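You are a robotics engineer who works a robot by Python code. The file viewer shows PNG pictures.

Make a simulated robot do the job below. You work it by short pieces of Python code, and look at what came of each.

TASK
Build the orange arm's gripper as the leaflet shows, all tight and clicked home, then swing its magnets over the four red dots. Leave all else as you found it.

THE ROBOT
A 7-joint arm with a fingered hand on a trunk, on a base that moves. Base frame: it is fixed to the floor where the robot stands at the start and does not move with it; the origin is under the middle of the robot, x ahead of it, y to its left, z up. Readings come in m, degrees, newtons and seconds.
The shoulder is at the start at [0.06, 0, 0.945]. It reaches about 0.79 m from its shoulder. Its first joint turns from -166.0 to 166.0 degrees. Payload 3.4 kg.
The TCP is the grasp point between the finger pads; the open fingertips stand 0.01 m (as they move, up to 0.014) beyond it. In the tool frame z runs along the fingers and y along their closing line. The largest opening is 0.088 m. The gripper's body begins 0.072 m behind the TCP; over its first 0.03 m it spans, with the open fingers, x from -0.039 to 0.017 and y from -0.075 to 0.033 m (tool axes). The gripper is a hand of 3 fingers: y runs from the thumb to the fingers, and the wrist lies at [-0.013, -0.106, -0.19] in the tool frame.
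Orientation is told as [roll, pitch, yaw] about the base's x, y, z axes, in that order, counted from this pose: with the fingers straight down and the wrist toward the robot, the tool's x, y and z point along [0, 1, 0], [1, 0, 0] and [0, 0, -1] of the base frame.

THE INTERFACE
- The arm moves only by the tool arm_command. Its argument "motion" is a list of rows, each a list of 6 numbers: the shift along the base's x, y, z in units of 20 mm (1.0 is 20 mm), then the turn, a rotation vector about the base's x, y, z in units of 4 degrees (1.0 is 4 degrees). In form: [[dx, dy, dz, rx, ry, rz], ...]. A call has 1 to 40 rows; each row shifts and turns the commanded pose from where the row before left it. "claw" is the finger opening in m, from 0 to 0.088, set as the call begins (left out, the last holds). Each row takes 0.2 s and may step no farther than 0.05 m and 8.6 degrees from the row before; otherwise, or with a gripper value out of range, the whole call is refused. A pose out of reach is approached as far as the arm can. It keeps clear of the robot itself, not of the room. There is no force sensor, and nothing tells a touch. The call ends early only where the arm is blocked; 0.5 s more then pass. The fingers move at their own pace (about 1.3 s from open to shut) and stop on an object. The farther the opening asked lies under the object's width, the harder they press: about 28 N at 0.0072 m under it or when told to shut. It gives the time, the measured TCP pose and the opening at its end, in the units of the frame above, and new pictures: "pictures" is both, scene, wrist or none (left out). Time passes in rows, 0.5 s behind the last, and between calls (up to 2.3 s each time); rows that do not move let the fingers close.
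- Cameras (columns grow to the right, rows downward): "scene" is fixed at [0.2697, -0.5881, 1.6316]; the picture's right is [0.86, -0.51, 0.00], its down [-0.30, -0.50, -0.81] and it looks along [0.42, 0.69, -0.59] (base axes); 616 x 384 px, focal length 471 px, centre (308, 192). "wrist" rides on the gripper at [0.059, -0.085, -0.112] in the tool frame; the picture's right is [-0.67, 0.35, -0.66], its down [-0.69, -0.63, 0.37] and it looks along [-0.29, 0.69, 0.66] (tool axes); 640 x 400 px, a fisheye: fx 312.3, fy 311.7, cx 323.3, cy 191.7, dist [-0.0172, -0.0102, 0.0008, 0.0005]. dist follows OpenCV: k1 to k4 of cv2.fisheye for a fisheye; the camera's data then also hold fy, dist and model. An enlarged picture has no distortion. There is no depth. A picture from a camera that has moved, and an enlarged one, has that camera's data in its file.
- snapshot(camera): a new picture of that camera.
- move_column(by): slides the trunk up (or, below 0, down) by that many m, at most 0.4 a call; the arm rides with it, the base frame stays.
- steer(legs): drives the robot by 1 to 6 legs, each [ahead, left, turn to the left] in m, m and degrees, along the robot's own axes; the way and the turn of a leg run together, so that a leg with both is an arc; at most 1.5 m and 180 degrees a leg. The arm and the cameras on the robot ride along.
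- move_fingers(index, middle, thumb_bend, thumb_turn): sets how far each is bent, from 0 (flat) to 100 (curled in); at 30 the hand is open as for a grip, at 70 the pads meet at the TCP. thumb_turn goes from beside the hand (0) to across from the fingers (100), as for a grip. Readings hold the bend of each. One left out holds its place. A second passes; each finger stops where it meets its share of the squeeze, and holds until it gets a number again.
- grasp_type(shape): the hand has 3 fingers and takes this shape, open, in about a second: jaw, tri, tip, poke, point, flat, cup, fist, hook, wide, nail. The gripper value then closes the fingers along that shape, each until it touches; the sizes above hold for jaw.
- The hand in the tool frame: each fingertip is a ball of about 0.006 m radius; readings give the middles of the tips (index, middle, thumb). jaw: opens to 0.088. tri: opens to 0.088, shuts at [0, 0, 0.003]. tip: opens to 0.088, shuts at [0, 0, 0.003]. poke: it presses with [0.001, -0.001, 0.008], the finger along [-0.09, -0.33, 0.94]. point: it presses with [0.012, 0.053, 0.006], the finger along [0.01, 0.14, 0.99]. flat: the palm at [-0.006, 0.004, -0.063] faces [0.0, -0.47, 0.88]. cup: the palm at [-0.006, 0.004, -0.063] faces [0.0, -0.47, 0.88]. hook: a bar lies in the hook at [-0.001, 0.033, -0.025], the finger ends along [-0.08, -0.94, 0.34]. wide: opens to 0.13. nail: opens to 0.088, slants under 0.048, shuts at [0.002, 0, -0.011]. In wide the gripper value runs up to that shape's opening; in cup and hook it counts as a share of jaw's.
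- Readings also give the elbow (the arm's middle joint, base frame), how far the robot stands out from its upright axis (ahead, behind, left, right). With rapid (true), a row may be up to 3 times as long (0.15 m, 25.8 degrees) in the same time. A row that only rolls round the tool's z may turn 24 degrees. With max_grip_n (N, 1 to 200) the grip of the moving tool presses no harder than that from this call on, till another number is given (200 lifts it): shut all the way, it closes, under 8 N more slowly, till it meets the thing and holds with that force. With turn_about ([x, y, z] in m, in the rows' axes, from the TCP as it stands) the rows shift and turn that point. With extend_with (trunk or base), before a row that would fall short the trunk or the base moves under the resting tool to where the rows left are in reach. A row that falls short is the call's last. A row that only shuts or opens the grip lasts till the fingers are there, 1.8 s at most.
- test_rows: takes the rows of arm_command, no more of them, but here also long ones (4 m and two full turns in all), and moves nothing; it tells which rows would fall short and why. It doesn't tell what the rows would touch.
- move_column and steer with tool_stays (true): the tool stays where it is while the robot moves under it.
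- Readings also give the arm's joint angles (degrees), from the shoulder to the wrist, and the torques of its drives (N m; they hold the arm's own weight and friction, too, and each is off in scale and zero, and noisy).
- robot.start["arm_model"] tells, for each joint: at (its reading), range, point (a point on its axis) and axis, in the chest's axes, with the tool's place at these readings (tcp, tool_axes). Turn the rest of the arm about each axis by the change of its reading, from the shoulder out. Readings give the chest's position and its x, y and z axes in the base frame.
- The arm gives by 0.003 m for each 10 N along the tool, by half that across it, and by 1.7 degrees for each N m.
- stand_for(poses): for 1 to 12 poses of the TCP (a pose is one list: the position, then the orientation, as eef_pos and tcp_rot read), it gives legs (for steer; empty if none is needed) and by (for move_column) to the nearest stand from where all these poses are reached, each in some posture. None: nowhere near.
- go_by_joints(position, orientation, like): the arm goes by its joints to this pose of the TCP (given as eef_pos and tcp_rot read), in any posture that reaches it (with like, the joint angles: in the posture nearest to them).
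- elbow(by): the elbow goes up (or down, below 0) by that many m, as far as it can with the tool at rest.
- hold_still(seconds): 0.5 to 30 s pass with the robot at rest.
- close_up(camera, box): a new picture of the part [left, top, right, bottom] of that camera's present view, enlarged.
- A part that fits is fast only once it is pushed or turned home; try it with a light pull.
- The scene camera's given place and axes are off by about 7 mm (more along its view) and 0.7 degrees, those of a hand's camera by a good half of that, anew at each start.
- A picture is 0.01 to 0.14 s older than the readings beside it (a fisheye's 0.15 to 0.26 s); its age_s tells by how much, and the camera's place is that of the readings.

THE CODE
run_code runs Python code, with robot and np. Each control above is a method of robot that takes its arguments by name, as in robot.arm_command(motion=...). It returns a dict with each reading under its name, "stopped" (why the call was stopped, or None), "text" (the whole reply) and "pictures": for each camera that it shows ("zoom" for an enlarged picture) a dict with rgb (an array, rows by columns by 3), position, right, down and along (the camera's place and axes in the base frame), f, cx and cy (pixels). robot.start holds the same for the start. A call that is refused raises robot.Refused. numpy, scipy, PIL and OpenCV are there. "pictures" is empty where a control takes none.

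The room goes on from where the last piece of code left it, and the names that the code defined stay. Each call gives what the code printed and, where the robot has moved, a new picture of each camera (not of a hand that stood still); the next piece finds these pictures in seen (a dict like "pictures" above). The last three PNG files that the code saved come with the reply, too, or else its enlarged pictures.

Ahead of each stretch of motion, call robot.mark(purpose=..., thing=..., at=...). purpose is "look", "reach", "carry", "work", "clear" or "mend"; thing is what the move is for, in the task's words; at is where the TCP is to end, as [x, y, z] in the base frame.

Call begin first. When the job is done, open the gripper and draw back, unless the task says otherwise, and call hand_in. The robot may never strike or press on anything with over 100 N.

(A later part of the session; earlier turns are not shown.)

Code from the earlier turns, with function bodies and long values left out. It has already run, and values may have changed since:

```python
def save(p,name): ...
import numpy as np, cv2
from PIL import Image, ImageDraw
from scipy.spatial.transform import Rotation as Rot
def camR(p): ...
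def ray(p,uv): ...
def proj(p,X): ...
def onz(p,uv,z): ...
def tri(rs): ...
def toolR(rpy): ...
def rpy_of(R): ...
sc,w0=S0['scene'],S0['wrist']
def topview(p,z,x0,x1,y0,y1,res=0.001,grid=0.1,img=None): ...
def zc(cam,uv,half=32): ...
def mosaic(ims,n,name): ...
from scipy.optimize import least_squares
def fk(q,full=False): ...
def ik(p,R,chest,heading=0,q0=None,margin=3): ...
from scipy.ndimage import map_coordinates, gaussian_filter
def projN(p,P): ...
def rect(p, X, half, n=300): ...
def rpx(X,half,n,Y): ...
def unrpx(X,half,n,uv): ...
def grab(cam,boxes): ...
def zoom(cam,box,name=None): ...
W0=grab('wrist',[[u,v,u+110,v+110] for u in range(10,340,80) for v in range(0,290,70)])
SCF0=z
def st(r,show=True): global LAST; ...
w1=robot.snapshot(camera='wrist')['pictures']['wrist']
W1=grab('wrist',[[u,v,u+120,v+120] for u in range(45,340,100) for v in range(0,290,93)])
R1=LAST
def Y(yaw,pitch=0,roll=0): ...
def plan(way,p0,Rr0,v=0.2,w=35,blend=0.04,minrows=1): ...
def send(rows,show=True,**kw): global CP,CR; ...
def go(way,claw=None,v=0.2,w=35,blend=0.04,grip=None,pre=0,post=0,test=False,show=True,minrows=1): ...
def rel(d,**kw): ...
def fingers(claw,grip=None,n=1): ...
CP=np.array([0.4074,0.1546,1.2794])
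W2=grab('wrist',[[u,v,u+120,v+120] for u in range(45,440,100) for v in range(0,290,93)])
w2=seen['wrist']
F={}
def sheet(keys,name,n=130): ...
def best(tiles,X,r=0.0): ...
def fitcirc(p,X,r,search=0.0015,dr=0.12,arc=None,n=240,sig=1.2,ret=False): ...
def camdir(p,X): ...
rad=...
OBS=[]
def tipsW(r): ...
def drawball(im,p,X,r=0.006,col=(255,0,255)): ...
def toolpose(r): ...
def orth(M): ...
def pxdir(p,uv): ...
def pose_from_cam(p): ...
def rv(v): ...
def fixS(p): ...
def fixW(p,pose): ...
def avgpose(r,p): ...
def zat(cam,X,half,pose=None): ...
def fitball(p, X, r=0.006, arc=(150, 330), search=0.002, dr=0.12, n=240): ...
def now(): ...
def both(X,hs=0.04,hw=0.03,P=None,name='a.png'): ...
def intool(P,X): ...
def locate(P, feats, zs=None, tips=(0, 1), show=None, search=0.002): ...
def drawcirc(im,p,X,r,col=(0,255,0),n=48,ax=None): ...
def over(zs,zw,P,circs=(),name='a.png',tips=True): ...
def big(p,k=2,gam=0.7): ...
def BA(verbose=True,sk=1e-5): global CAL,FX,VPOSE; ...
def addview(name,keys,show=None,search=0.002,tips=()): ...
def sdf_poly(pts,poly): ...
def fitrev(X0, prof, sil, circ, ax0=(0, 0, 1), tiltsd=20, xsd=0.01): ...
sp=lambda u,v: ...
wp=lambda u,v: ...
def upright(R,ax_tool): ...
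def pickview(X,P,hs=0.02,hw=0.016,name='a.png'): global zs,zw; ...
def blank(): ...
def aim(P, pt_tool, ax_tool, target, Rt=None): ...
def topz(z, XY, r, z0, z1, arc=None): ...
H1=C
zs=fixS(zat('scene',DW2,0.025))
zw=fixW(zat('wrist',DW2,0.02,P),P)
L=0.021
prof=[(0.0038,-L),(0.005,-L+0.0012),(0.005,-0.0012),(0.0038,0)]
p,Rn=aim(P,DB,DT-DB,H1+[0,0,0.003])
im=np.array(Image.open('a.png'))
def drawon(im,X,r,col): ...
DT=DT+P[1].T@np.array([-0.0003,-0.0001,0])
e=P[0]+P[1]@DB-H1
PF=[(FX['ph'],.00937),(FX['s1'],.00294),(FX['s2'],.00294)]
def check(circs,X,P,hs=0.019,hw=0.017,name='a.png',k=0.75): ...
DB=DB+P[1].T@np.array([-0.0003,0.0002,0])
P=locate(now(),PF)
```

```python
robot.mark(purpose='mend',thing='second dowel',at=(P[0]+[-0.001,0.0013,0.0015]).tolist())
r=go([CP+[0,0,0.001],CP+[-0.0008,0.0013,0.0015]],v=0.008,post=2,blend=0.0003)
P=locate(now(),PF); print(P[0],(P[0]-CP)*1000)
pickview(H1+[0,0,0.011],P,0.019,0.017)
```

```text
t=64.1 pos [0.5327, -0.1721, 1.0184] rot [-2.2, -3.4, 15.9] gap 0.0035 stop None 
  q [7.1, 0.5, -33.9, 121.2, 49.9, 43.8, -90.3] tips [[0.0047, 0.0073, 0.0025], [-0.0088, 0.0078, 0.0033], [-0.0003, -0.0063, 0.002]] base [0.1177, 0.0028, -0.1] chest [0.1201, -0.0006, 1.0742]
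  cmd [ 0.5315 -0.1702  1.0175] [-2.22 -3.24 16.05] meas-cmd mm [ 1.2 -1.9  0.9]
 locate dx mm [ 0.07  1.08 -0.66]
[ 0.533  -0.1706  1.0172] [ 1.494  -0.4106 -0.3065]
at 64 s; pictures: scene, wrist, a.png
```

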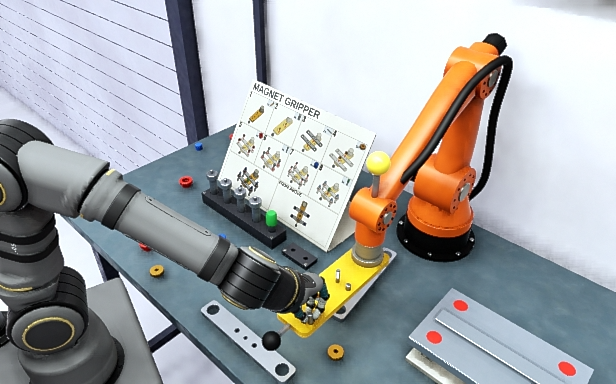

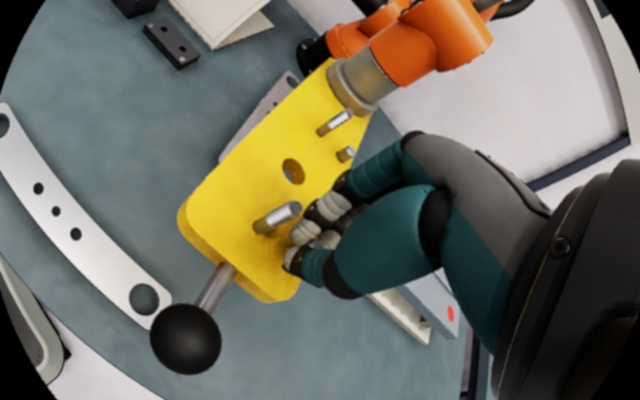

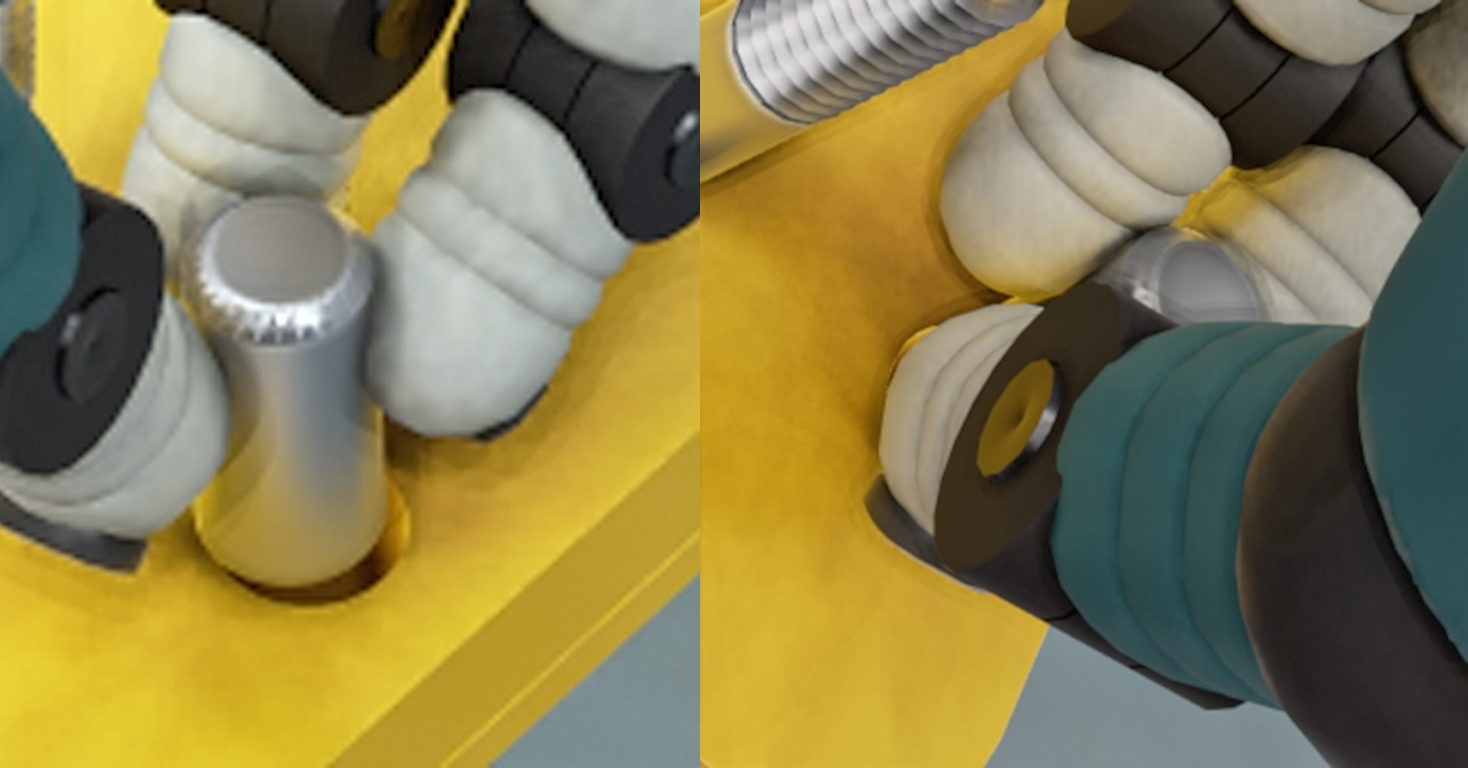

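```python
sil=[sp(373,270),sp(384,420),sp(388,500),sp(375,545),sp(340,575),sp(295,586),sp(250,578),sp(212,552),sp(194,510),sp(184,265),sp(215,212),sp(280,194),sp(335,209),
     wp(1170,225),wp(1135,238),wp(1215,243),wp(1262,285),wp(1098,275),wp(900,355),wp(935,322)]
circ=[sp(281,305)+(0.00377,0),sp(350,250)+(0.00377,0),sp(212,250)+(0.00377,0),wp(1158,285)+(0.00377,0),wp(1188,242)+(0.00377,0),wp(1258,300)+(0.00377,0)]
Xt,ax=fitrev(P[0]+P[1]@np.array([-0.003,0,-0.004]),prof,sil,circ)
print(L,Xt,ax,'tool top',intool(P,Xt)*1000,'bottom',intool(P,Xt-ax*L)*1000,'rel hole',(Xt-ax*L-H1)*1000)
Xt,ax=fitrev(P[0]+P[1]@np.array([-0.003,0,-0.004]),prof,sil[:-2],circ)
print(L,Xt,ax,'tool top',intool(P,Xt)*1000,'bottom',intool(P,Xt-ax*L)*1000,'rel hole',(Xt-ax*L-H1)*1000)
```

```text
res mm [-0.44 -0.04  0.09  0.1   0.17  0.17  0.09  0.01  0.01  0.13 -0.04 -0.3  -0.45  0.26  0.17  0.21  0.74 -0.72  0.8   0.92  0.02 -0.29 -0.08 -0.35
  0.14  0.31]
0.021 [ 0.5361 -0.1729  1.022 ] [-0.0062  0.0511  0.9987] tool top [-3.1905  2.5835 -4.5376] bottom [-3.4402  1.1837 16.4142] rel hole [-1.0321 -0.1121  0.8041]
 res mm [-0.34 -0.03  0.03 -0.04  0.02  0.02 -0.05 -0.08  0.05  0.02 -0.15 -0.36 -0.48  0.38  0.4   0.14  0.5  -0.39  0.26 -0.17 -0.17 -0.11  0.22 -0.01]
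0.021 [ 0.5359 -0.173   1.0225] [-0.0005  0.0779  0.997 ] tool top [-3.2423  2.3848 -5.046 ] bottom [-4.0015  0.7174 15.874 ] rel hole [-1.3629 -0.7682  1.3375]
at 64 s; pictures: none, as the robot has not moved
```

```python
DT=intool(P,Xt); DB=np.array([-0.0037,0.00095,0.0161])
robot.mark(purpose='carry',thing='second dowel',at=(P[0]+[0.001,0.0004,-0.0035]).tolist())
r=send([[0.0011/0.02,0.0004/0.02,0,0,0,0],[0]*6]+[[0,0,-0.0009/0.02,0,0,0]]*4+[[0]*6]*2)
P=locate(now(),PF)
print(P[0],(P[0]+P[1]@DB-H1)*1000)
check([(P[0]+P[1]@DT,.00377,(255,0,0)),(H1,.0053,(0,255,0))],H1+[0,0,0.011],P,k=0.6)
```

```text
t=66.2 pos [0.5339, -0.1712, 1.0145] rot [-2.2, -3.4, 15.9] gap 0.0034 stop None 
  q [7.2, 1.2, -33.8, 121.3, 50.9, 43.6, -91.2] tips [[0.0047, 0.0073, 0.0025], [-0.0099, 0.0093, 0.003], [-0.0003, -0.007, 0.0032]] base [0.1177, 0.0028, -0.1] chest [0.1201, -0.0006, 1.0742]
  cmd [ 0.5326 -0.1698  1.0139] [-2.22 -3.24 16.05] meas-cmd mm [ 1.3 -1.4  0.6]
 locate dx mm [ 0.59  0.38 -0.61]
[ 0.5345 -0.1706  1.0137] [ 0.2467 -0.3176 -2.4008]
at 66 s; pictures: scene, wrist, a.png
```

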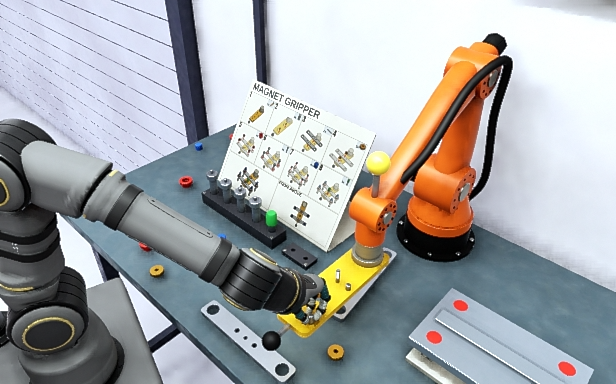

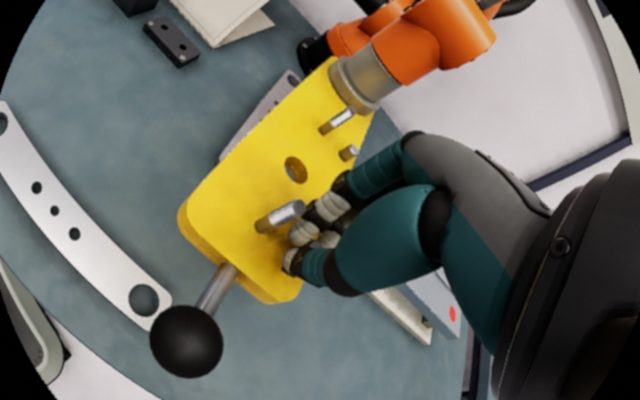

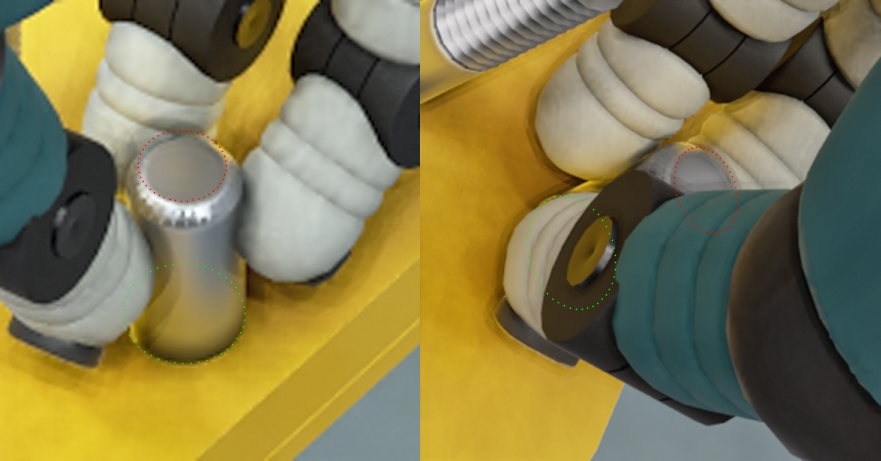

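```python
robot.mark(purpose='clear',thing='second dowel',at=[0.533,-0.165,1.055])
r=go([CP+[0,0,0.012],CP+[0,0.003,0.04]],claw=0.018,pre=3,v=0.08,post=2)
P=now()
z=fixS(zat('scene',H1+[0,0,0.012],0.02)); print(topz(z,H1,.00377,1.010,1.020)[:3])
z2=fixS(zat('scene',FX['h2']+[0,0,0.012],0.02)); print(topz(z2,FX['h2'],.00377,1.010,1.020)[:3])
mosaic([z['rgb'],z2['rgb']],2,'a.png')
print(proj(fixS(sc),w2['position']))
wv=fixW(zoom('wrist',[130,0,400,180],'b.png'),P)
sv=fixS(zoom('scene',[300,110,460,290],'c.png'))
```

```text
t=69.4 pos [0.5316, -0.1687, 1.0537] rot [-2.3, -3.4, 15.9] gap 0.0164 stop None 
  q [6.7, -3.4, -32.8, 117.7, 42.3, 46.8, -81.2] tips [[0.0049, 0.0142, 0.0031], [-0.0101, 0.0162, 0.0032], [-0.0006, -0.0159, 0.0031]] base [0.1177, 0.0028, -0.1] chest [0.1201, -0.0006, 1.0742]
  cmd [ 0.5326 -0.1668  1.0539] [-2.22 -3.24 16.05] meas-cmd mm [-1.  -1.9 -0.2]
(np.float64(1.0124329335881996), 0.0003105867490411895, np.float64(0.003581799084774631))
(np.float64(1.0121149877258375), 2.71294204437299e-05, np.float64(0.0035627309196941868))
[163.1102 120.3398]
at 69 s; pictures: scene, wrist, a.png, b.png, c.png
```

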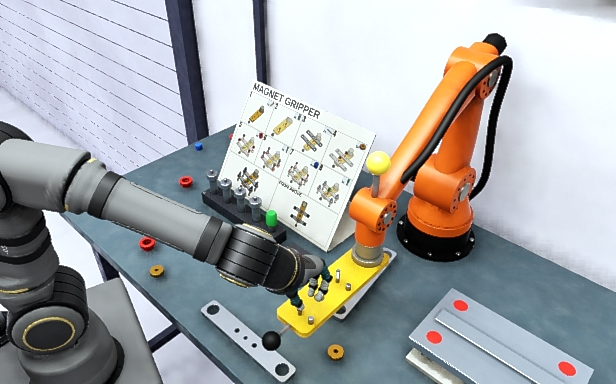

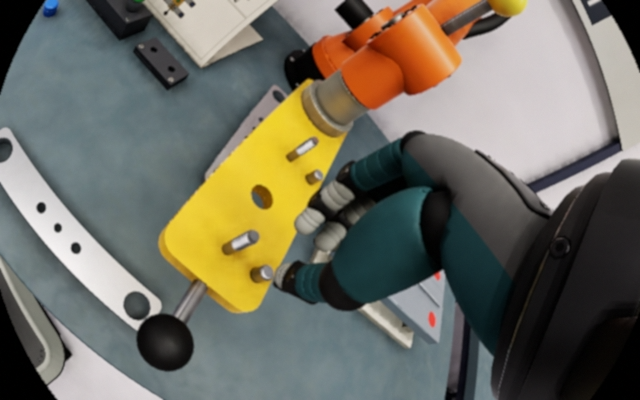

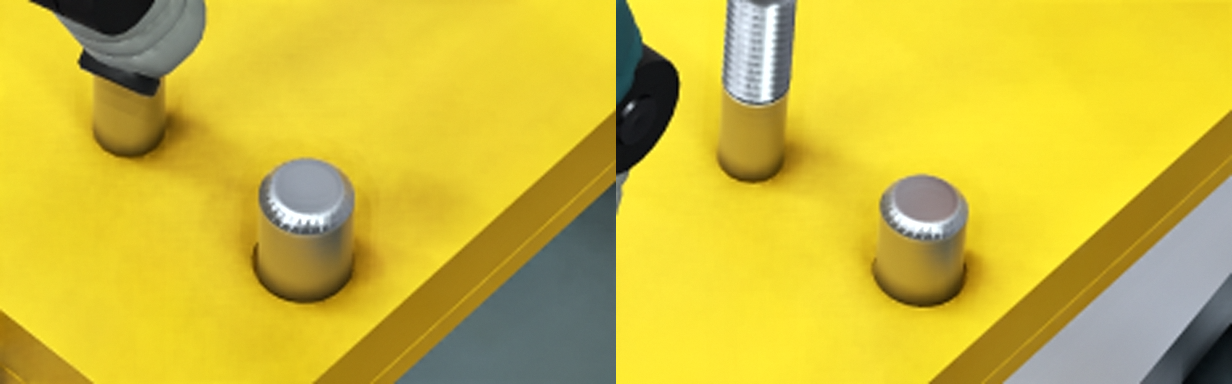

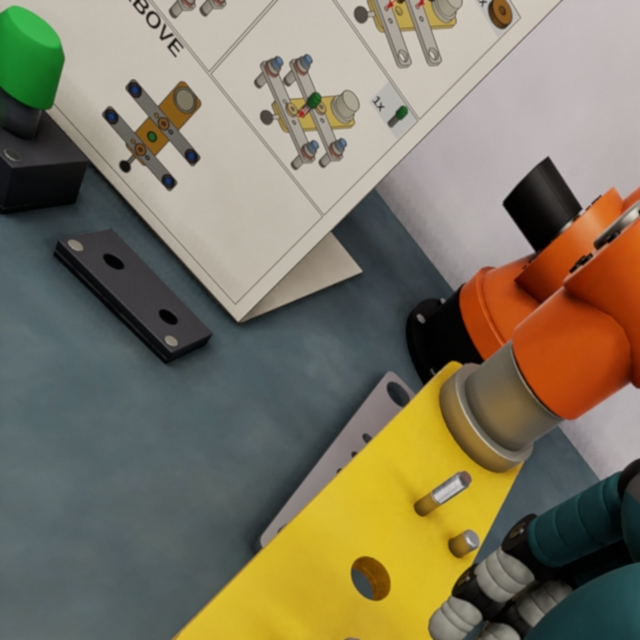

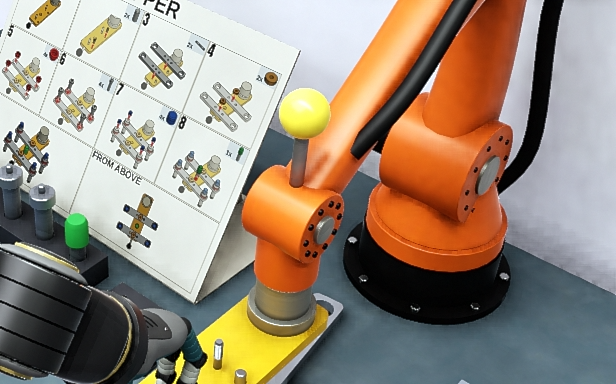

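```python
ZT=0.8604; ZB_=0.8724
W1f=[fixW(p,VPOSE['W1']) for p in W1]; W2f=[fixW(p,VPOSE['W2']) for p in W2]; W0f=[fixW(p,VPOSE['W0']) for p in W0]
w1f=fixW(w1,VPOSE['W1']); w2f=fixW(w2,VPOSE['W2']); w0f=fixW(w0,VPOSE['W0'])
ims=[]
for uv in [(317.5,197),(312,275)]:
    X=onz(w1f,uv,ZB_); C,rr,im=fitcirc(best(W1f,X,0.015),X,0.013,0.005); ims.append(im); print(C,rr)
    if uv[0]>315: Bfar=C
    else: Bnear=C
Bc=(Bfar+Bnear)/2; u=(Bfar-Bnear); print(Bc,np.linalg.norm(u),np.degrees(np.arctan2(u[1],u[0]))); u/=np.linalg.norm(u)
for s,r_ in ((-0.025,.0053),(0,.0044),(0.025,.0053)):
    C,rr,im=fitcirc(best(W1f,Bc+s*u,0.008),Bc+s*u,r_,0.002); ims.append(im); print(C,rr)
c1=(FX['b1L']+FX['b1R'])/2; u1=FX['b1L']-FX['b1R']; print('bar1',c1,np.linalg.norm(u1),np.degrees(np.arctan2(u1[1],u1[0]))); u1/=np.linalg.norm(u1)
for s,r_ in ((-0.025,.0053),(0,.0044),(0.025,.0053)):
    z=fixS(zat('scene',c1+s*u1,0.015)); C,rr,im=fitcirc(z,c1+s*u1,r_,0.002); ims.append(im); print(C,rr)
mosaic([cv2.resize(i,(150,150)) for i in ims],8,'a.png')
print('leaflet BR',onz(sv,(197,302),ZT),onz(wv,(238,323),ZT),'rear',onz(wv,(363,272),ZT))
print('leaflet TR',tri([ray(sv,(299,51)),ray(w2f,(428,92))]),'TL',tri([ray(fixS(sc),(257,81)),ray(w0f,(207,-3))]),'BL',onz(w1f,(109,102),ZT))
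print('yellow ball',tri([ray(sv,(305,112)),ray(fixW(seen['wrist'] if False else robot.snapshot(camera='wrist')['pictures']['wrist'],P),(508,-2))]))
wn=fixW(robot.snapshot(camera='wrist')['pictures']['wrist'],P)
print('black ball',tri([ray(fixS(sc),(271,341)),ray(wn,(165.5,342))]))
uP=np.array([np.cos(np.radians(16.18)),np.sin(np.radians(16.18)),0]); vP=np.array([-uP[1],uP[0],0])
PH=FX['ph'].copy()
pf=lambda X:np.array([(X-PH)@uP,(X-PH)@vP,X[2]])
z=fixS(zoom('scene',[270,230,410,345]))
im=topview(z,1.0002,0.48,0.78,-0.22,-0.02,0.0004,0.05); Image.fromarray(im).save('b.png')
print(pf(Bc),pf(Bnear),pf(Bfar))
```

```text
[ 0.843  -0.0148  0.8724] 0.01312049161799185
[ 0.6593 -0.0919  0.8724] 0.01306078960285119
[ 0.7511 -0.0534  0.8724] 0.19927284264441453 22.773598775172154
[ 0.7281 -0.063   0.8724] 0.005123569500164013
[ 0.7511 -0.0534  0.8724] 0.004093532229217553
[ 0.7741 -0.0437  0.8724] 0.00518809758587578
bar1 [ 0.4633 -0.057   0.8724] 0.2000488320436169 106.23930685851397
[ 0.4703 -0.0811  0.8724] 0.005361252420266849
[ 0.4634 -0.0571  0.8724] 0.004363029100520364
[ 0.4564 -0.0331  0.8723] 0.005359649341199909
leaflet BR [0.7384 0.0722 0.8604] [0.7357 0.0709 0.8604] rear [0.9222 0.1191 0.8604]
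leaflet TR (array([0.8761, 0.1069, 1.1233]), [0.0006801487232054161, 0.0006801487232055752]) TL (array([0.7653, 0.5117, 1.0735]), [0.044968821413147037, 0.044968821413146946]) BL [0.6274 0.4736 0.8604]
yellow ball (array([ 0.7116, -0.0993,  1.2171]), [0.0013409814085478572, 0.0013409814085477755])
black ball (array([ 0.465 , -0.169 ,  0.9946]), [0.00011547548643600361, 0.00011547548643614968])
[0.1892 0.0309 0.8724] [0.0902 0.0195 0.8724] [0.2881 0.0424 0.8724]
at 69 s; pictures: a.png, b.png
```

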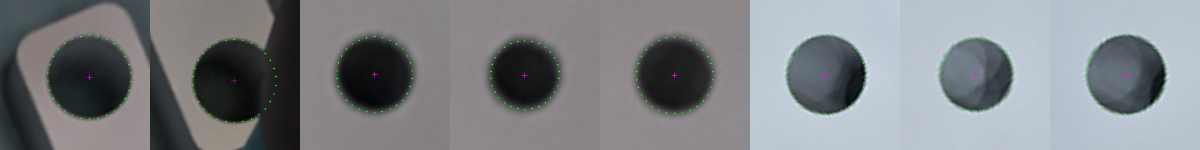

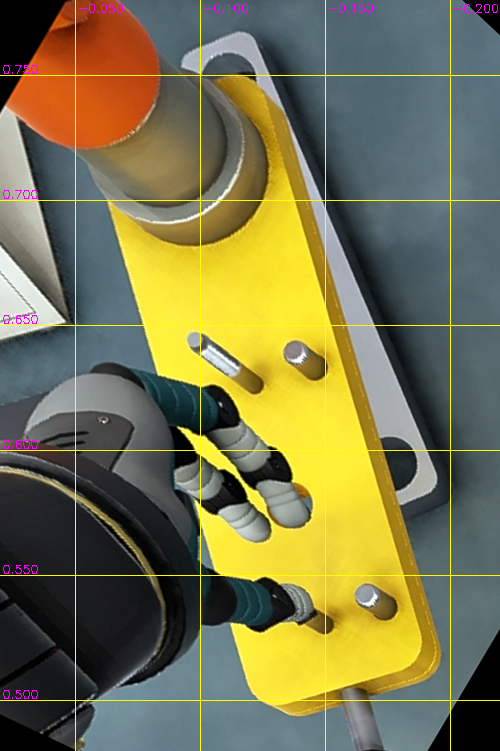

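```python
def PW(u,v,z): return np.r_[(PH+u*uP+v*vP)[:2],z]
FL=PW(0.14,0,1.0)
th=np.linspace(0,2*np.pi,60)[:,None]; ez=np.array([0,0,1.])
def dots(im,p,pts,col,k=1):
    for uv in projN(p,pts): 
        if np.all(np.abs(uv)<5000): cv2.circle(im,(int(round(uv[0]*k)),int(round(uv[1]*k))),1,col,-1)
sv=fixS(zoom('scene',[330,140,430,280])); wv=fixW(zoom('wrist',[280,0,540,160]),P)
o=[]
for p in (sv,wv):
    im=cv2.resize(p['rgb'],None,fx=1.5,fy=1.5,interpolation=cv2.INTER_CUBIC)
    for v in (-0.034,0.034): dots(im,p,PW(0.14,v,1.122)+0.034*(np.cos(th)*uP+np.sin(th)*ez),(0,255,0),1.5)
    for z_,r_ in ((1.0,.031),(1.012,.031),(1.045,.029)): dots(im,p,PW(0.14,0,z_)+r_*(np.cos(th)*uP+np.sin(th)*vP),(0,0,255),1.5)
    dots(im,p,np.array([PW(a,b,1.0) for a in np.linspace(-0.075,0.175,60) for b in (-0.0375,0.0375)]+[PW(0.175,b,1.0) for b in np.linspace(-.0375,.0375,20)]),(255,0,255),1.5)
    o.append(im)
Image.fromarray(np.hstack([o[0][:,200:750],o[1][:576]])).save('a.png')
# hand outline in the tool's y-z plane, from the side view at the start of the reach
def sideview(p,pose,x,name,res=0.0004):
    ys=np.arange(-0.17,0.08,res); zs_=np.arange(-0.25,0.02,res); Zg,Yg=np.meshgrid(zs_,ys,indexing='ij')
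    Pw=pose[0]+np.stack([np.full_like(Yg,x),Yg,Zg],-1)@pose[1].T
    uv=projN(p,Pw).astype('f4'); im=np.ascontiguousarray(cv2.remap(p['rgb'],uv[...,0],uv[...,1],cv2.INTER_CUBIC))
    for y in np.arange(-0.16,0.08,0.02):
        c=int((y+0.17)/res); cv2.line(im,(c,0),(c,im.shape[0]),(255,0,0),1); cv2.putText(im,'%d'%round(y*1000),(c+2,12),0,.4,(255,0,255))
    for z_ in np.arange(-0.24,0.02,0.02):
        c=int((z_+0.25)/res); cv2.line(im,(0,c),(im.shape[1],c),(255,0,0),1); cv2.putText(im,'%d'%round(z_*1000),(2,c-2),0,.4,(255,0,255))
    Image.fromarray(im).save(name)
sideview(fixS(SCF0),VPOSE['W0'],-0.008,'b.png')
sideview(fixS(R1['pictures']['scene']),VPOSE['W1'],-0.013,'c.png')
```

```text
at 69 s; pictures: a.png, b.png, c.png
```

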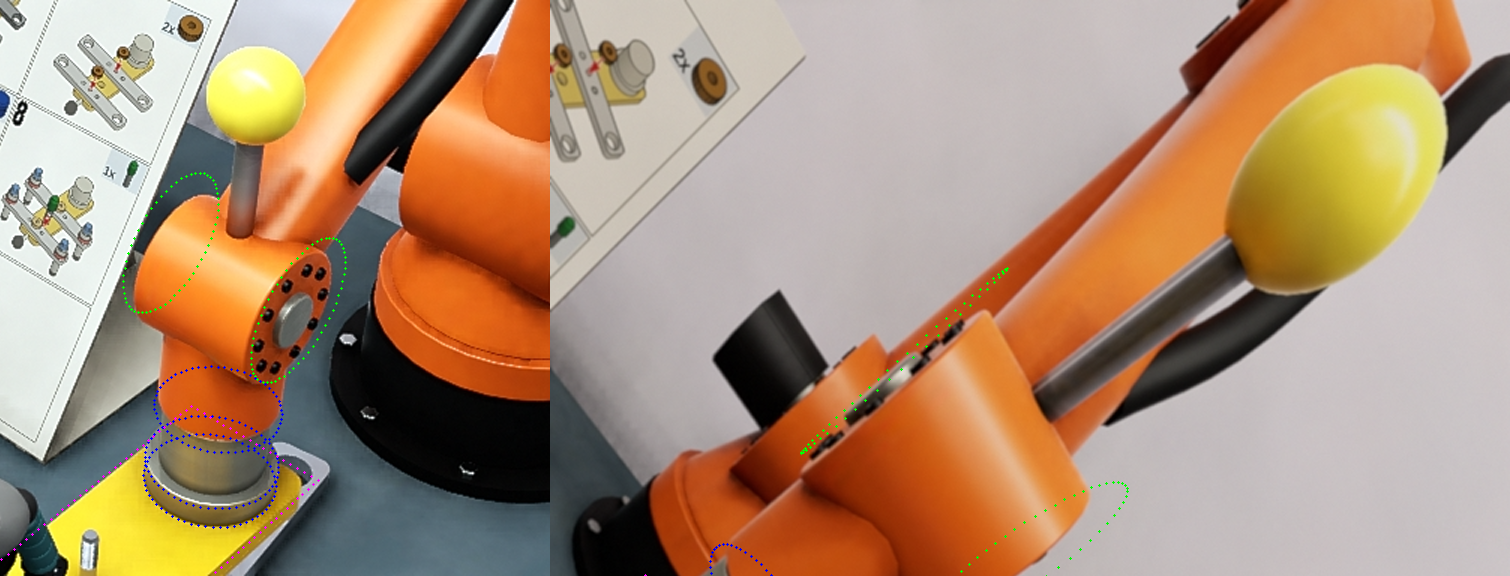

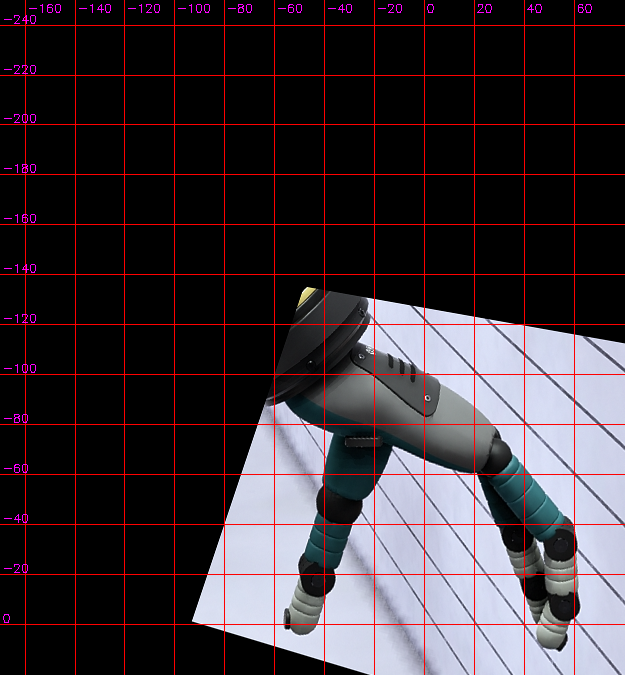

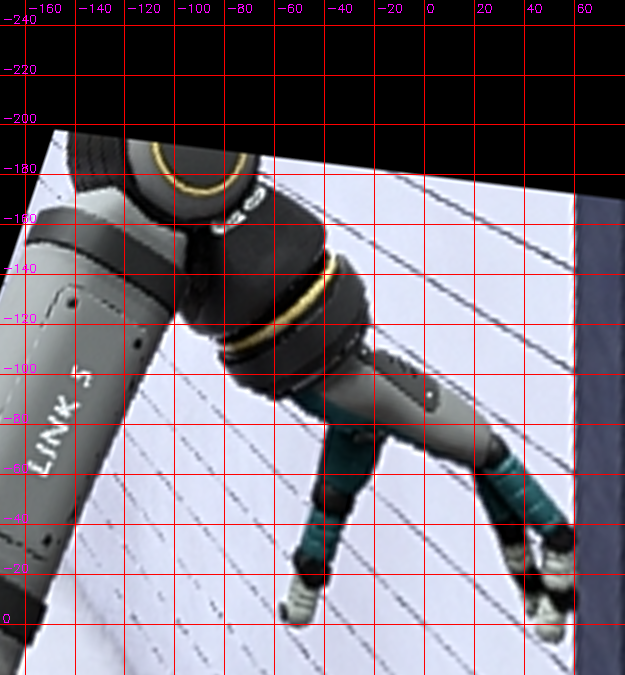

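```python
Rb=Y(22.8-90)
way=[(PW(-0.035,0.04,1.075),Y(-15)),(PW(0.0,0.115,1.03),Y(-55)),(PW(0.05,0.113,0.925),Rb),(PW(0.14,0.072,0.892),Rb)]
go(way+[PW(0.195,0.052,0.888),PW(0.191,0.031,0.871)],test=True)
```

```text
20 every row is in reach
fingertips at the last pose, as now bent (base frame): [[0.764, -0.065, 0.868], [0.75, -0.072, 0.868], [0.748, -0.039, 0.868]]
at 69 s; pictures: scene, wrist
```

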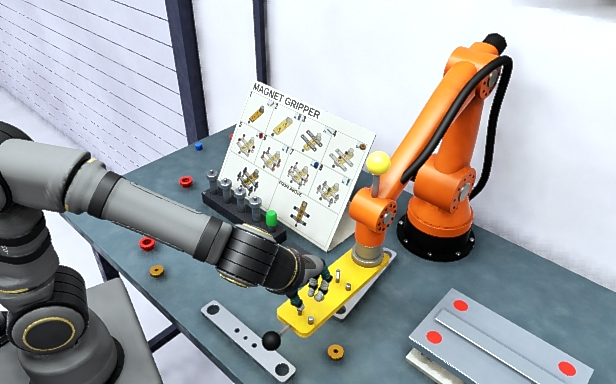

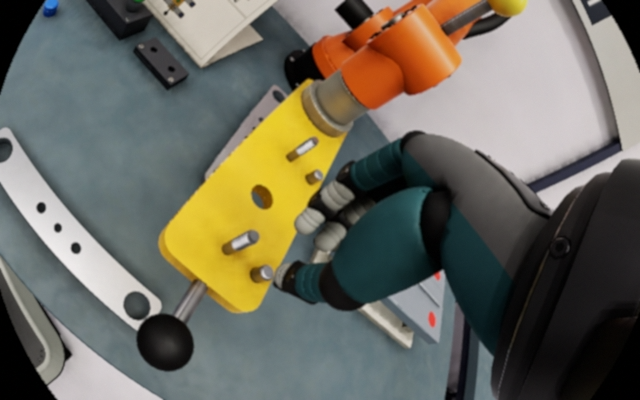

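```python
robot.mark(purpose='reach',thing='first cross bar',at=PW(0.191,0.031,0.871).tolist())
r=go(way,claw=0.06,v=0.16,post=2)
print(r['elbow'])
P=now()
zs=fixS(zoom('scene',[290,200,420,320],'a.png'))
```

```text
t=74.1 pos [0.6956, -0.0289, 0.8913] rot [0.1, 0.0, -67.4] gap 0.0578 stop None 
  q [15.4, 46.8, 32.6, 86.0, -70.1, 64.7, 114.1] tips [[0.0052, 0.0354, 0.0028], [-0.0092, 0.036, 0.0034], [-0.0006, -0.037, 0.0026]] base [0.1177, 0.0028, -0.1] chest [0.1207, -0.0003, 1.0742]
  cmd [ 0.6925 -0.0276  0.892 ] [  0.    0.  -67.2] meas-cmd mm [ 3.1 -1.3 -0.7]
[0.3871, -0.0401, 1.2284]
at 74 s; pictures: scene, wrist, a.png
```

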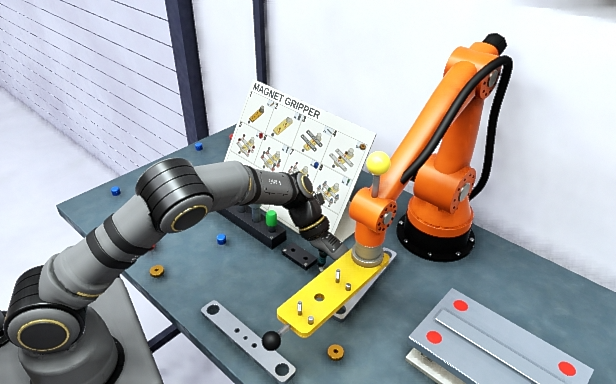

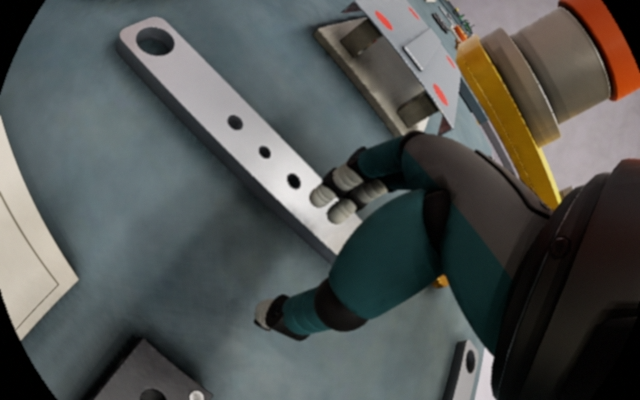

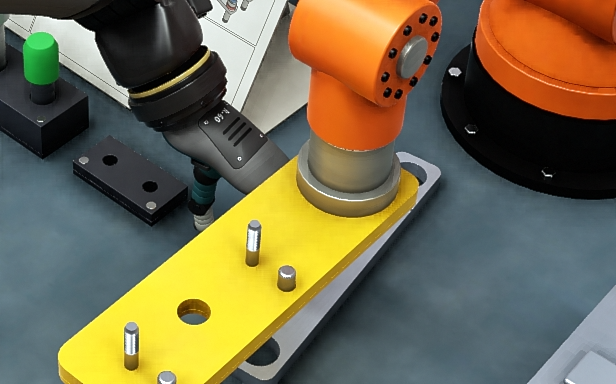

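```python
u2=(Bfar-Bnear)/np.linalg.norm(Bfar-Bnear)
for k,X,r_ in (('b2F',Bfar,.0131),('b2a',Bc+0.025*u2,.0053),('b2c',Bc,.0043),('b2b',Bc-0.025*u2,.0053)):
    p=best(W1f,X,r_*1.2); C,rr,im=fitcirc(p,X,r_,0.001); OBS.append((k,'W1',camdir(p,C),rr)); F[k]=(C,r_); rad[k]=r_
z=fixS(zat('scene',Bfar,0.02))
addview('W6',['b2F','b2a','b2c','b2b'],show='b.png',search=0.003)
OBS[:]=[o for o in OBS if o[0]!='h1']
keep={k:FX[k] for k in ('s1','h1')}
BA(); FX.update(keep)
P=VPOSE['W6']
z=zoom('wrist',[300,0,520,160],'a.png')
```

```text
cost 38.2 scene dt [-1.819  -7.0558 12.3015] dr [-0.7759  0.6032 -0.4722] 
he dt [-2.6264  2.8294 -2.9465] dr [-0.1908  0.1312 -0.0215] sd [0.3105 0.345  0.3575]
[]
W0 vs readings [ 0.2 -0.1 -0.1]; W1 vs readings [-1.2 -0.1  0.2]; W2 vs readings [-0.9  0.1 -1. ]; W3 vs readings [0.7 0.3 1.2]; W4 vs readings [ 0.2 -0.1  0. ]; W5 vs readings [ 0.1 -0.1  0.3]; W6 vs readings [-0.4  0.4 -0.3]; 
{'b1L': [0.4354, 0.0385, 0.8725], 'b1R': [0.4914, -0.1536, 0.873], 'b2F': [0.8435, -0.0155, 0.8725], 'b2a': [0.7744, -0.0443, 0.8727], 'b2b': [0.7285, -0.0638, 0.8726], 'b2c': [0.7515, -0.0541, 0.8726], 'dw1': [0.6637, 0.1074, 0.8851], 'dw2': [0.6748, 0.0689, 0.8853], 'h2': [0.6333, -0.1461, 1.0005], 'hsL': [0.6462, 0.1162, 0.8739], 'hsR': [0.665, 0.0518, 0.874], 'nutA': [0.3691, 0.2039, 0.8748], 'nutB': [0.5958, -0.173, 0.8753], 'ph': [0.5781, -0.1361, 1.0008], 'redA': [0.3757, 0.2999, 0.8795], 'redB': [0.5402, 0.4977, 0.8789], 'rsL': [0.5587, 0.3984, 0.8932], 'rsR': [0.6305, 0.1518, 0.8936], 's2': [0.6262, -0.122, 1.0316]}
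at 74 s; pictures: b.png, a.png
```

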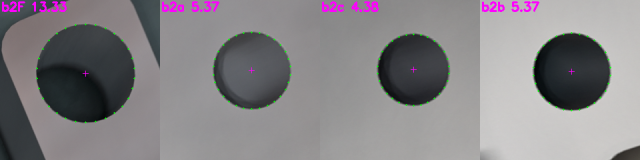

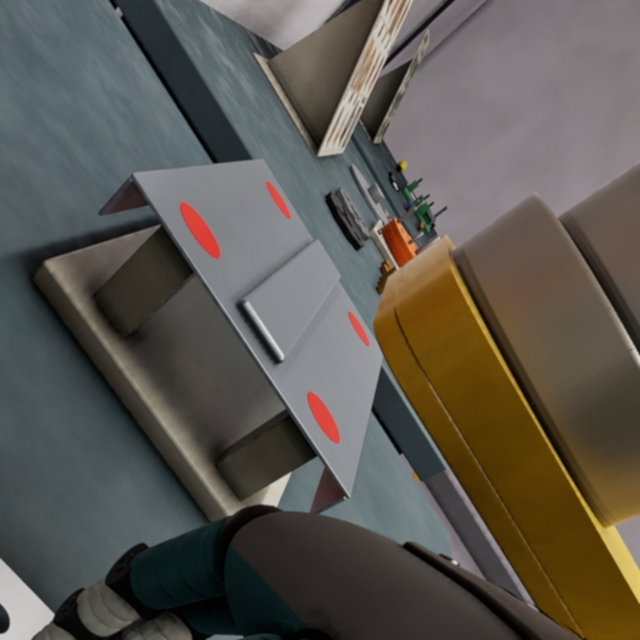

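```python
DOTW=fixW(z,P)
Bc=FX['b2c']; u2=FX['b2F']-FX['b2b']; u2[2]=0; u2/=np.linalg.norm(u2); yb=np.degrees(np.arctan2(u2[1],u2[0])); print(yb)
Rb=Y(yb-90)
g=np.r_[Bc[:2],0.8712]-Rb@np.array([-0.001,0,0])+np.array([-0.0008,0.0005,0.0003])
r=go([PW(0.175,0.06,0.889),PW(0.194,0.048,0.887),(g+[0,0,0.004],Rb),(g,Rb)],claw=0.085,v=0.07,blend=0.01,post=2)
BF=[(FX['b2F'],.0133),(FX['b2a'],.00537),(FX['b2c'],.00438)]
P=locate(now(),BF,show='b.png',search=0.003); print(P[0],intool(P,Bc)*1000)
zs=fixS(zoom('scene',[310,200,420,300],'a.png'))
```

```text
22.75574125698429
t=76.2 pos [0.7539, -0.0532, 0.8731] rot [0.1, 0.0, -67.4] gap 0.0782 stop None 
  q [13.0, 60.6, 31.3, 64.0, -71.4, 66.4, 104.1] tips [[0.0061, 0.0479, 0.0017], [-0.0094, 0.0483, 0.0032], [-0.0002, -0.049, 0.0014]] base [0.1177, 0.0028, -0.1] chest [0.1207, -0.0002, 1.0745]
  cmd [ 0.7516 -0.0532  0.8715] [  0.     0.   -67.24] meas-cmd mm [2.3 0.  1.6]
 locate dx mm [-0.87 -0.68 -1.06]
[ 0.7525 -0.0538  0.8722] [-1.0524 -0.1632 -0.3488]
at 78 s; pictures: scene, wrist, b.png, a.png
```

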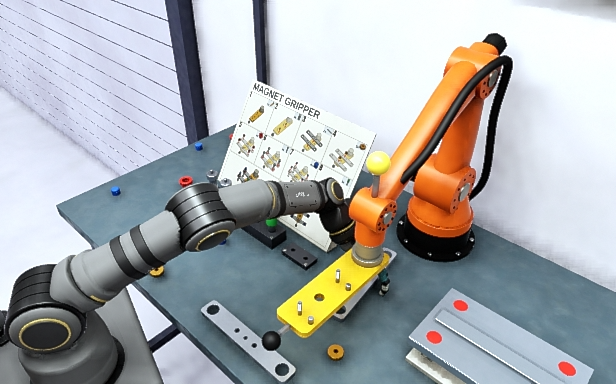

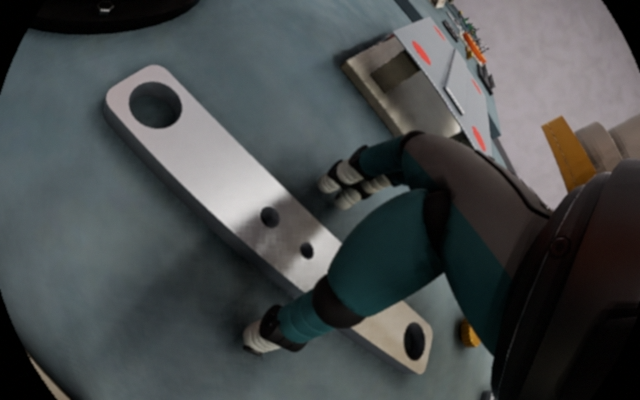

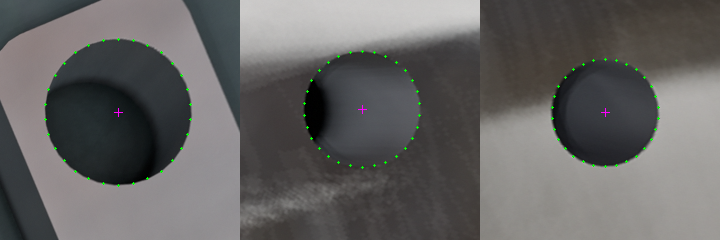

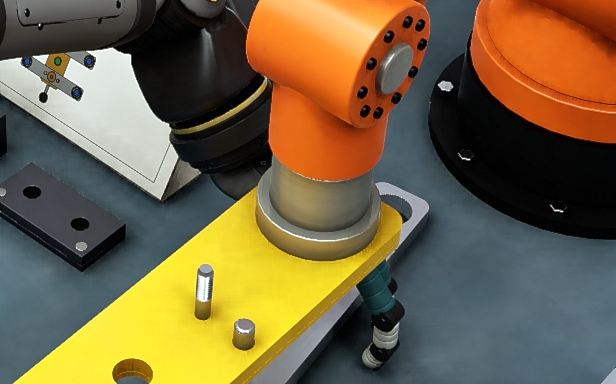

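```python
r=send([[0,0,-0.0008/0.02,0,0,0],[0,0,-0.0007/0.02,0,0,0],[0]*6,[0]*6,[0]*6,[0]*6],claw=0.0,max_grip_n=28)
robot.mark(purpose='carry',thing='first cross bar',at=PW(0.05,0,1.012).tolist())
r=go([CP+[0,0,0.007]],v=0.03,post=2)
P=now(); print(r['joint torques'])
wn=fixW(robot.snapshot(camera='wrist')['pictures']['wrist'],P)
save(zoom('wrist',[200,140,380,320]),'a.png')
```

```text
t=82.5 pos [0.753, -0.0534, 0.8715] rot [0.0, 0.0, -67.5] gap 0.0276 stop None 
  q [13.0, 60.6, 31.2, 64.3, -71.5, 66.1, 104.3] tips [[0.0027, 0.0217, 0.0028], [-0.01, 0.0217, 0.0036], [0.0003, -0.0216, 0.0015]] base [0.1177, 0.0028, -0.1] chest [0.1206, 0.0, 1.0745]
  cmd [ 0.7516 -0.0532  0.87  ] [  0.     0.   -67.24] meas-cmd mm [ 1.4 -0.2  1.5]
t=83.5 pos [0.7541, -0.0536, 0.8761] rot [-0.1, 0.0, -67.4] gap 0.0275 stop None 
  q [13.0, 60.2, 31.3, 64.0, -71.1, 66.6, 103.7] tips [[0.0027, 0.0217, 0.0028], [-0.01, 0.0217, 0.0036], [0.0003, -0.0216, 0.0015]] base [0.1177, 0.0028, -0.1] chest [0.121, -0.0002, 1.0745]
  cmd [ 0.7516 -0.0532  0.877 ] [  0.     0.   -67.24] meas-cmd mm [ 2.5 -0.4 -0.9]
[-0.05, -13.8, 2.24, -5.12, -0.61, 0.09, 0.03]
at 84 s; pictures: scene, wrist, a.png
```

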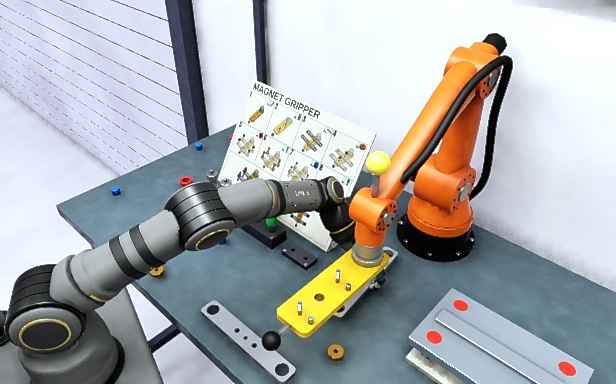

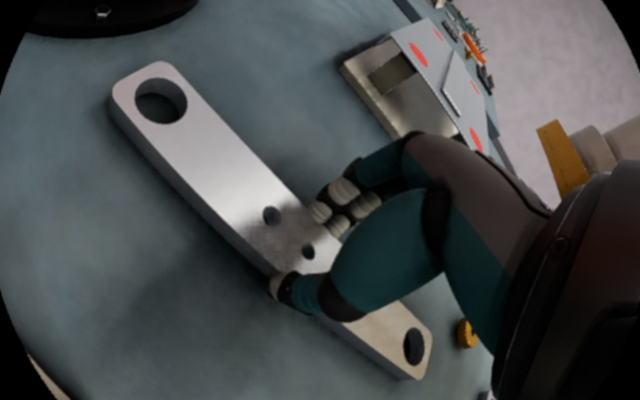

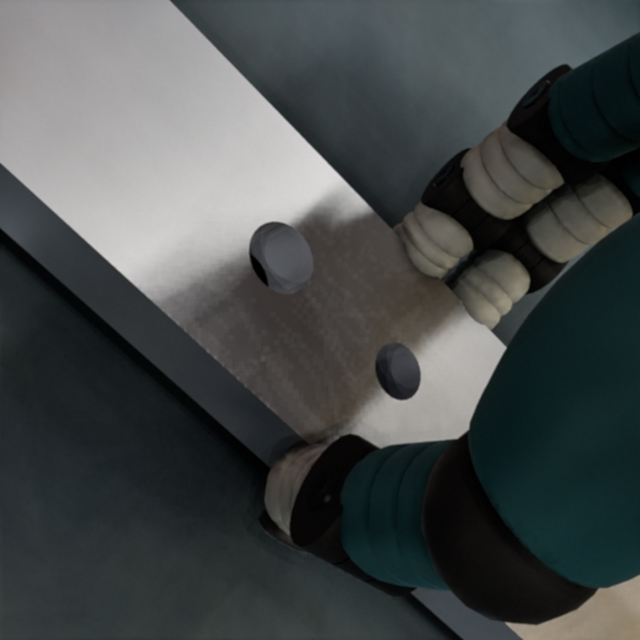

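```python
lib6=r'''
def circ_model(c,r,n=48,arc=(0,360)):
    t=np.radians(np.linspace(arc[0],arc[1],n,endpoint=False))
    return np.array(c)+r*np.c_[np.cos(t),np.sin(t),0*t],np.c_[-np.sin(t),np.cos(t),0*t]
def line_model(a,b,n=20):
    a,b=np.array(a,float),np.array(b,float); s=np.linspace(0,1,n)[:,None]
    return a+s*(b-a),np.tile((b-a)/np.linalg.norm(b-a),(n,1))
def track(items,pose,sd=(0.005,0.1),ranges=(0.002,0.001,0.0005,0.0003),name=None,cell=260,free=None,quiet=False):
    # items: [(picture,(points,tangents))] in the object's frame; pose (t,R)
    t0,R0_=np.array(pose[0],float),pose[1]; x=np.zeros(6)
    G=[gaussian_filter(np.sqrt(p['rgb'].astype('f4')),(1.2,1.2,0)) for p,_ in items]
    sdv=np.r_[np.ones(3)*sd[0],np.ones(3)*sd[1]]
    W=lambda x,Q:t0+x[:3]+Q@(rv(x[3:])@R0_).T
    for rg in ranges:
        M=[]
        for (p,(Q,T)),g in zip(items,G):
            Pw=W(x,Q); uv=projN(p,Pw); tv=projN(p,W(x,Q+T*1e-4))-uv; tv/=np.linalg.norm(tv,axis=1)[:,None]; nv=np.c_[-tv[:,1],tv[:,0]]
            mpp=((Pw-p['position'])@p['along'])/p['f']; K=max(3,int(rg/mpp.mean())); s=np.arange(-K-1,K+2)
            S=(uv[:,None]+s[None,:,None]*nv[:,None]).astype('f4'); pr=cv2.remap(g,S[...,0],S[...,1],cv2.INTER_LINEAR,borderMode=cv2.BORDER_REPLICATE)
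            d=np.linalg.norm(pr[:,2:]-pr[:,:-2],axis=2); dw=d*np.exp(-0.5*(s[1:-1]/(K*0.9))**2); j=np.clip(dw.argmax(1),1,d.shape[1]-2); ii=np.arange(len(j))
            a,b,c=d[ii,j-1],d[ii,j],d[ii,j+1]; sub=np.clip(0.5*(a-c)/np.minimum(a-2*b+c,-1e-6),-1,1)
            H,Wd=g.shape[:2]; ok=(uv[:,0]>3)&(uv[:,0]<Wd-3)&(uv[:,1]>3)&(uv[:,1]<H-3)&(b>0.12)
            M.append((p,Q,uv+(s[1:-1][j]+sub)[:,None]*nv,nv,mpp,ok*np.minimum(1,b/0.6)))
        def f(x): return np.concatenate([((projN(p,W(x,Q))-e)*nv).sum(1)*mpp*w/0.00015 for p,Q,e,nv,mpp,w in M]+[x/sdv*2])
        s_=least_squares(f,x,x_scale=[.001]*3+[.02]*3,loss='cauchy',f_scale=max(1,rg/0.0006)); x=s_.x
    if not quiet: print(' track dx',(x[:3]*1000).round(2),'dr',np.degrees(x[3:]).round(2),'med res mm',[round(float(np.median(np.abs(((projN(p,W(x,Q))-e)*nv).sum(1)*mpp)[w>0]))*1000,2) if (w>0).any() else None for p,Q,e,nv,mpp,w in M])
    if name:
        ims={}
        for p,(Q,T) in items:
            im=ims.setdefault(id(p['rgb']),(255*(p['rgb']/255.)**0.8).astype('u1').copy())
            for uv in projN(p,W(x,Q)): cv2.circle(im,(int(round(uv[0])),int(round(uv[1]))),2,(0,255,0),-1)
        o=[cv2.resize(im,(int(im.shape[1]*cell/im.shape[0]),cell),interpolation=cv2.INTER_AREA) for im in ims.values()]
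        Image.fromarray(np.hstack(o)).save(name)
    return t0+x[:3],rv(x[3:])@R0_
def compose(P,L): return P[0]+P[1]@L[0],P[1]@L[1]
def local(P,O): return P[1].T@(O[0]-P[0]),P[1].T@O[1]
'''
open('lib6.py','w').write(lib6); exec(lib6)
# bar frame: x along the bar (= tool x), z up, origin at the top of the middle hole
BH={'F':(0.1,.0133),'a':(0.025,.00537),'c':(0,.00438),'b':(-0.025,.00537),'N':(-0.1,.0133)}
BL=(np.array([-0.001,0,-0.001]),np.diag([1.,-1,-1]))
def barfit(P,BL,wk='FacN',sk='',name='b.png',ranges=(0.004,0.002,0.001,0.0005,0.0003)):
    O=compose(P,BL); it=[]
    for cam,ks in (('wrist',wk),('scene',sk)):
        for k in ks:
            s,r_=BH[k]; X=O[0]+O[1]@[s,0,0]
            z=fixW(zat(cam,X,r_*1.5+0.012,P),P) if cam=='wrist' else fixS(zat(cam,X,r_+0.008))
            it.append((z,circ_model([s,0,0],r_)))
    O=track(it,O,sd=(0.005,0.1),ranges=ranges,name=name,cell=200)
    return O
O=barfit(P,BL); BL=local(P,O); print(O[0],Rot.from_matrix(O[1]).as_euler('xyz',degrees=True),BL[0]*1000)
```

```text
track dx [-0.8   0.07  0.05] dr [ 0.43 -0.17 -1.77] med res mm [0.02, 0.02, 0.01, 0.03]
[ 0.7513 -0.0544  0.8773] [ 0.3916 -0.2552 20.9028] [-1.7094 -0.3749 -1.0468]
at 84 s; pictures: b.png
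```

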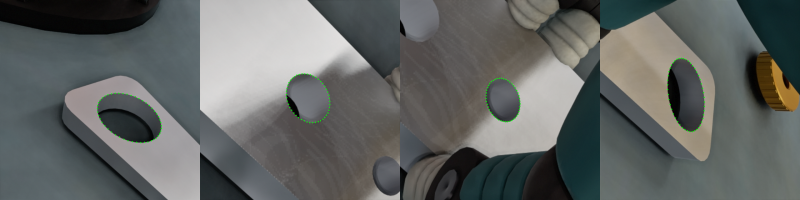

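```python
def toolfor(Ot,BL):
    R=Ot[1]@BL[1].T; return Ot[0]-R@BL[0],R
Rz=lambda a:Rot.from_euler('z',a,degrees=True).as_matrix()
S2=FX['s2'].copy()
pt,Rt=toolfor((np.r_[S2[:2],S2[2]+0.012+0.007],Rz(106.18)),BL); print(pt,rpy_of(Rt))
way=[PW(0.172,0.055,0.882),PW(0.10,0.088,0.897),PW(0.052,0.106,0.95),(PW(0.045,0.106,1.045),Rb),(PW(0.035,0.085,1.075),Y(-35)),(PW(0.035,0.03,1.075),Rt),(pt+[0,0,0.012],Rt),(pt,Rt)]
go(way,test=True)
r=go(way,v=0.13,w=35,blend=0.025,post=2)
P=now()
PF2=[(FX['ph'],.00937),(FX['s1'],.00294),(FX['s2'],.00294)]
O=barfit(P,BL,wk='FacN',sk='N',name='b.png'); print(O[0],Rot.from_matrix(O[1]).as_euler('xyz',degrees=True),local(P,O)[0]*1000)
```

```text
[ 0.626  -0.1203  1.0495] [-0.3316 -0.3272 17.9486]
23 every row is in reach
fingertips at the last pose, as now bent (base frame): [[0.647, -0.111, 1.047], [0.651, -0.124, 1.047], [0.606, -0.128, 1.047]]
t=89.4 pos [0.6276, -0.12, 1.0518] rot [-0.4, -0.5, 17.6] gap 0.0 stop None 
  q [34.3, 11.3, 10.0, 100.8, 33.1, 43.7, -62.1] tips [[0.0051, -0.0001, 0.0022], [-0.0071, 0.0028, 0.0031], [0.0001, 0.0047, 0.0001]] base [0.1177, 0.0028, -0.1] chest [0.1202, -0.0004, 1.0743]
  cmd [ 0.626  -0.1203  1.0495] [-0.33 -0.33 17.95] meas-cmd mm [1.6 0.3 2.3]
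 track dx [-2.92  0.91  3.22] dr [-7.55 22.46 -1.64] med res mm [0.2, 0.12, 0.15, 0.14, None]
[ 0.6249 -0.1212  1.0557] [ 23.5039   1.4864 104.6228] [ 0.0217 -2.8541 -4.2965]
at 89 s; pictures: scene, wrist, b.png
```

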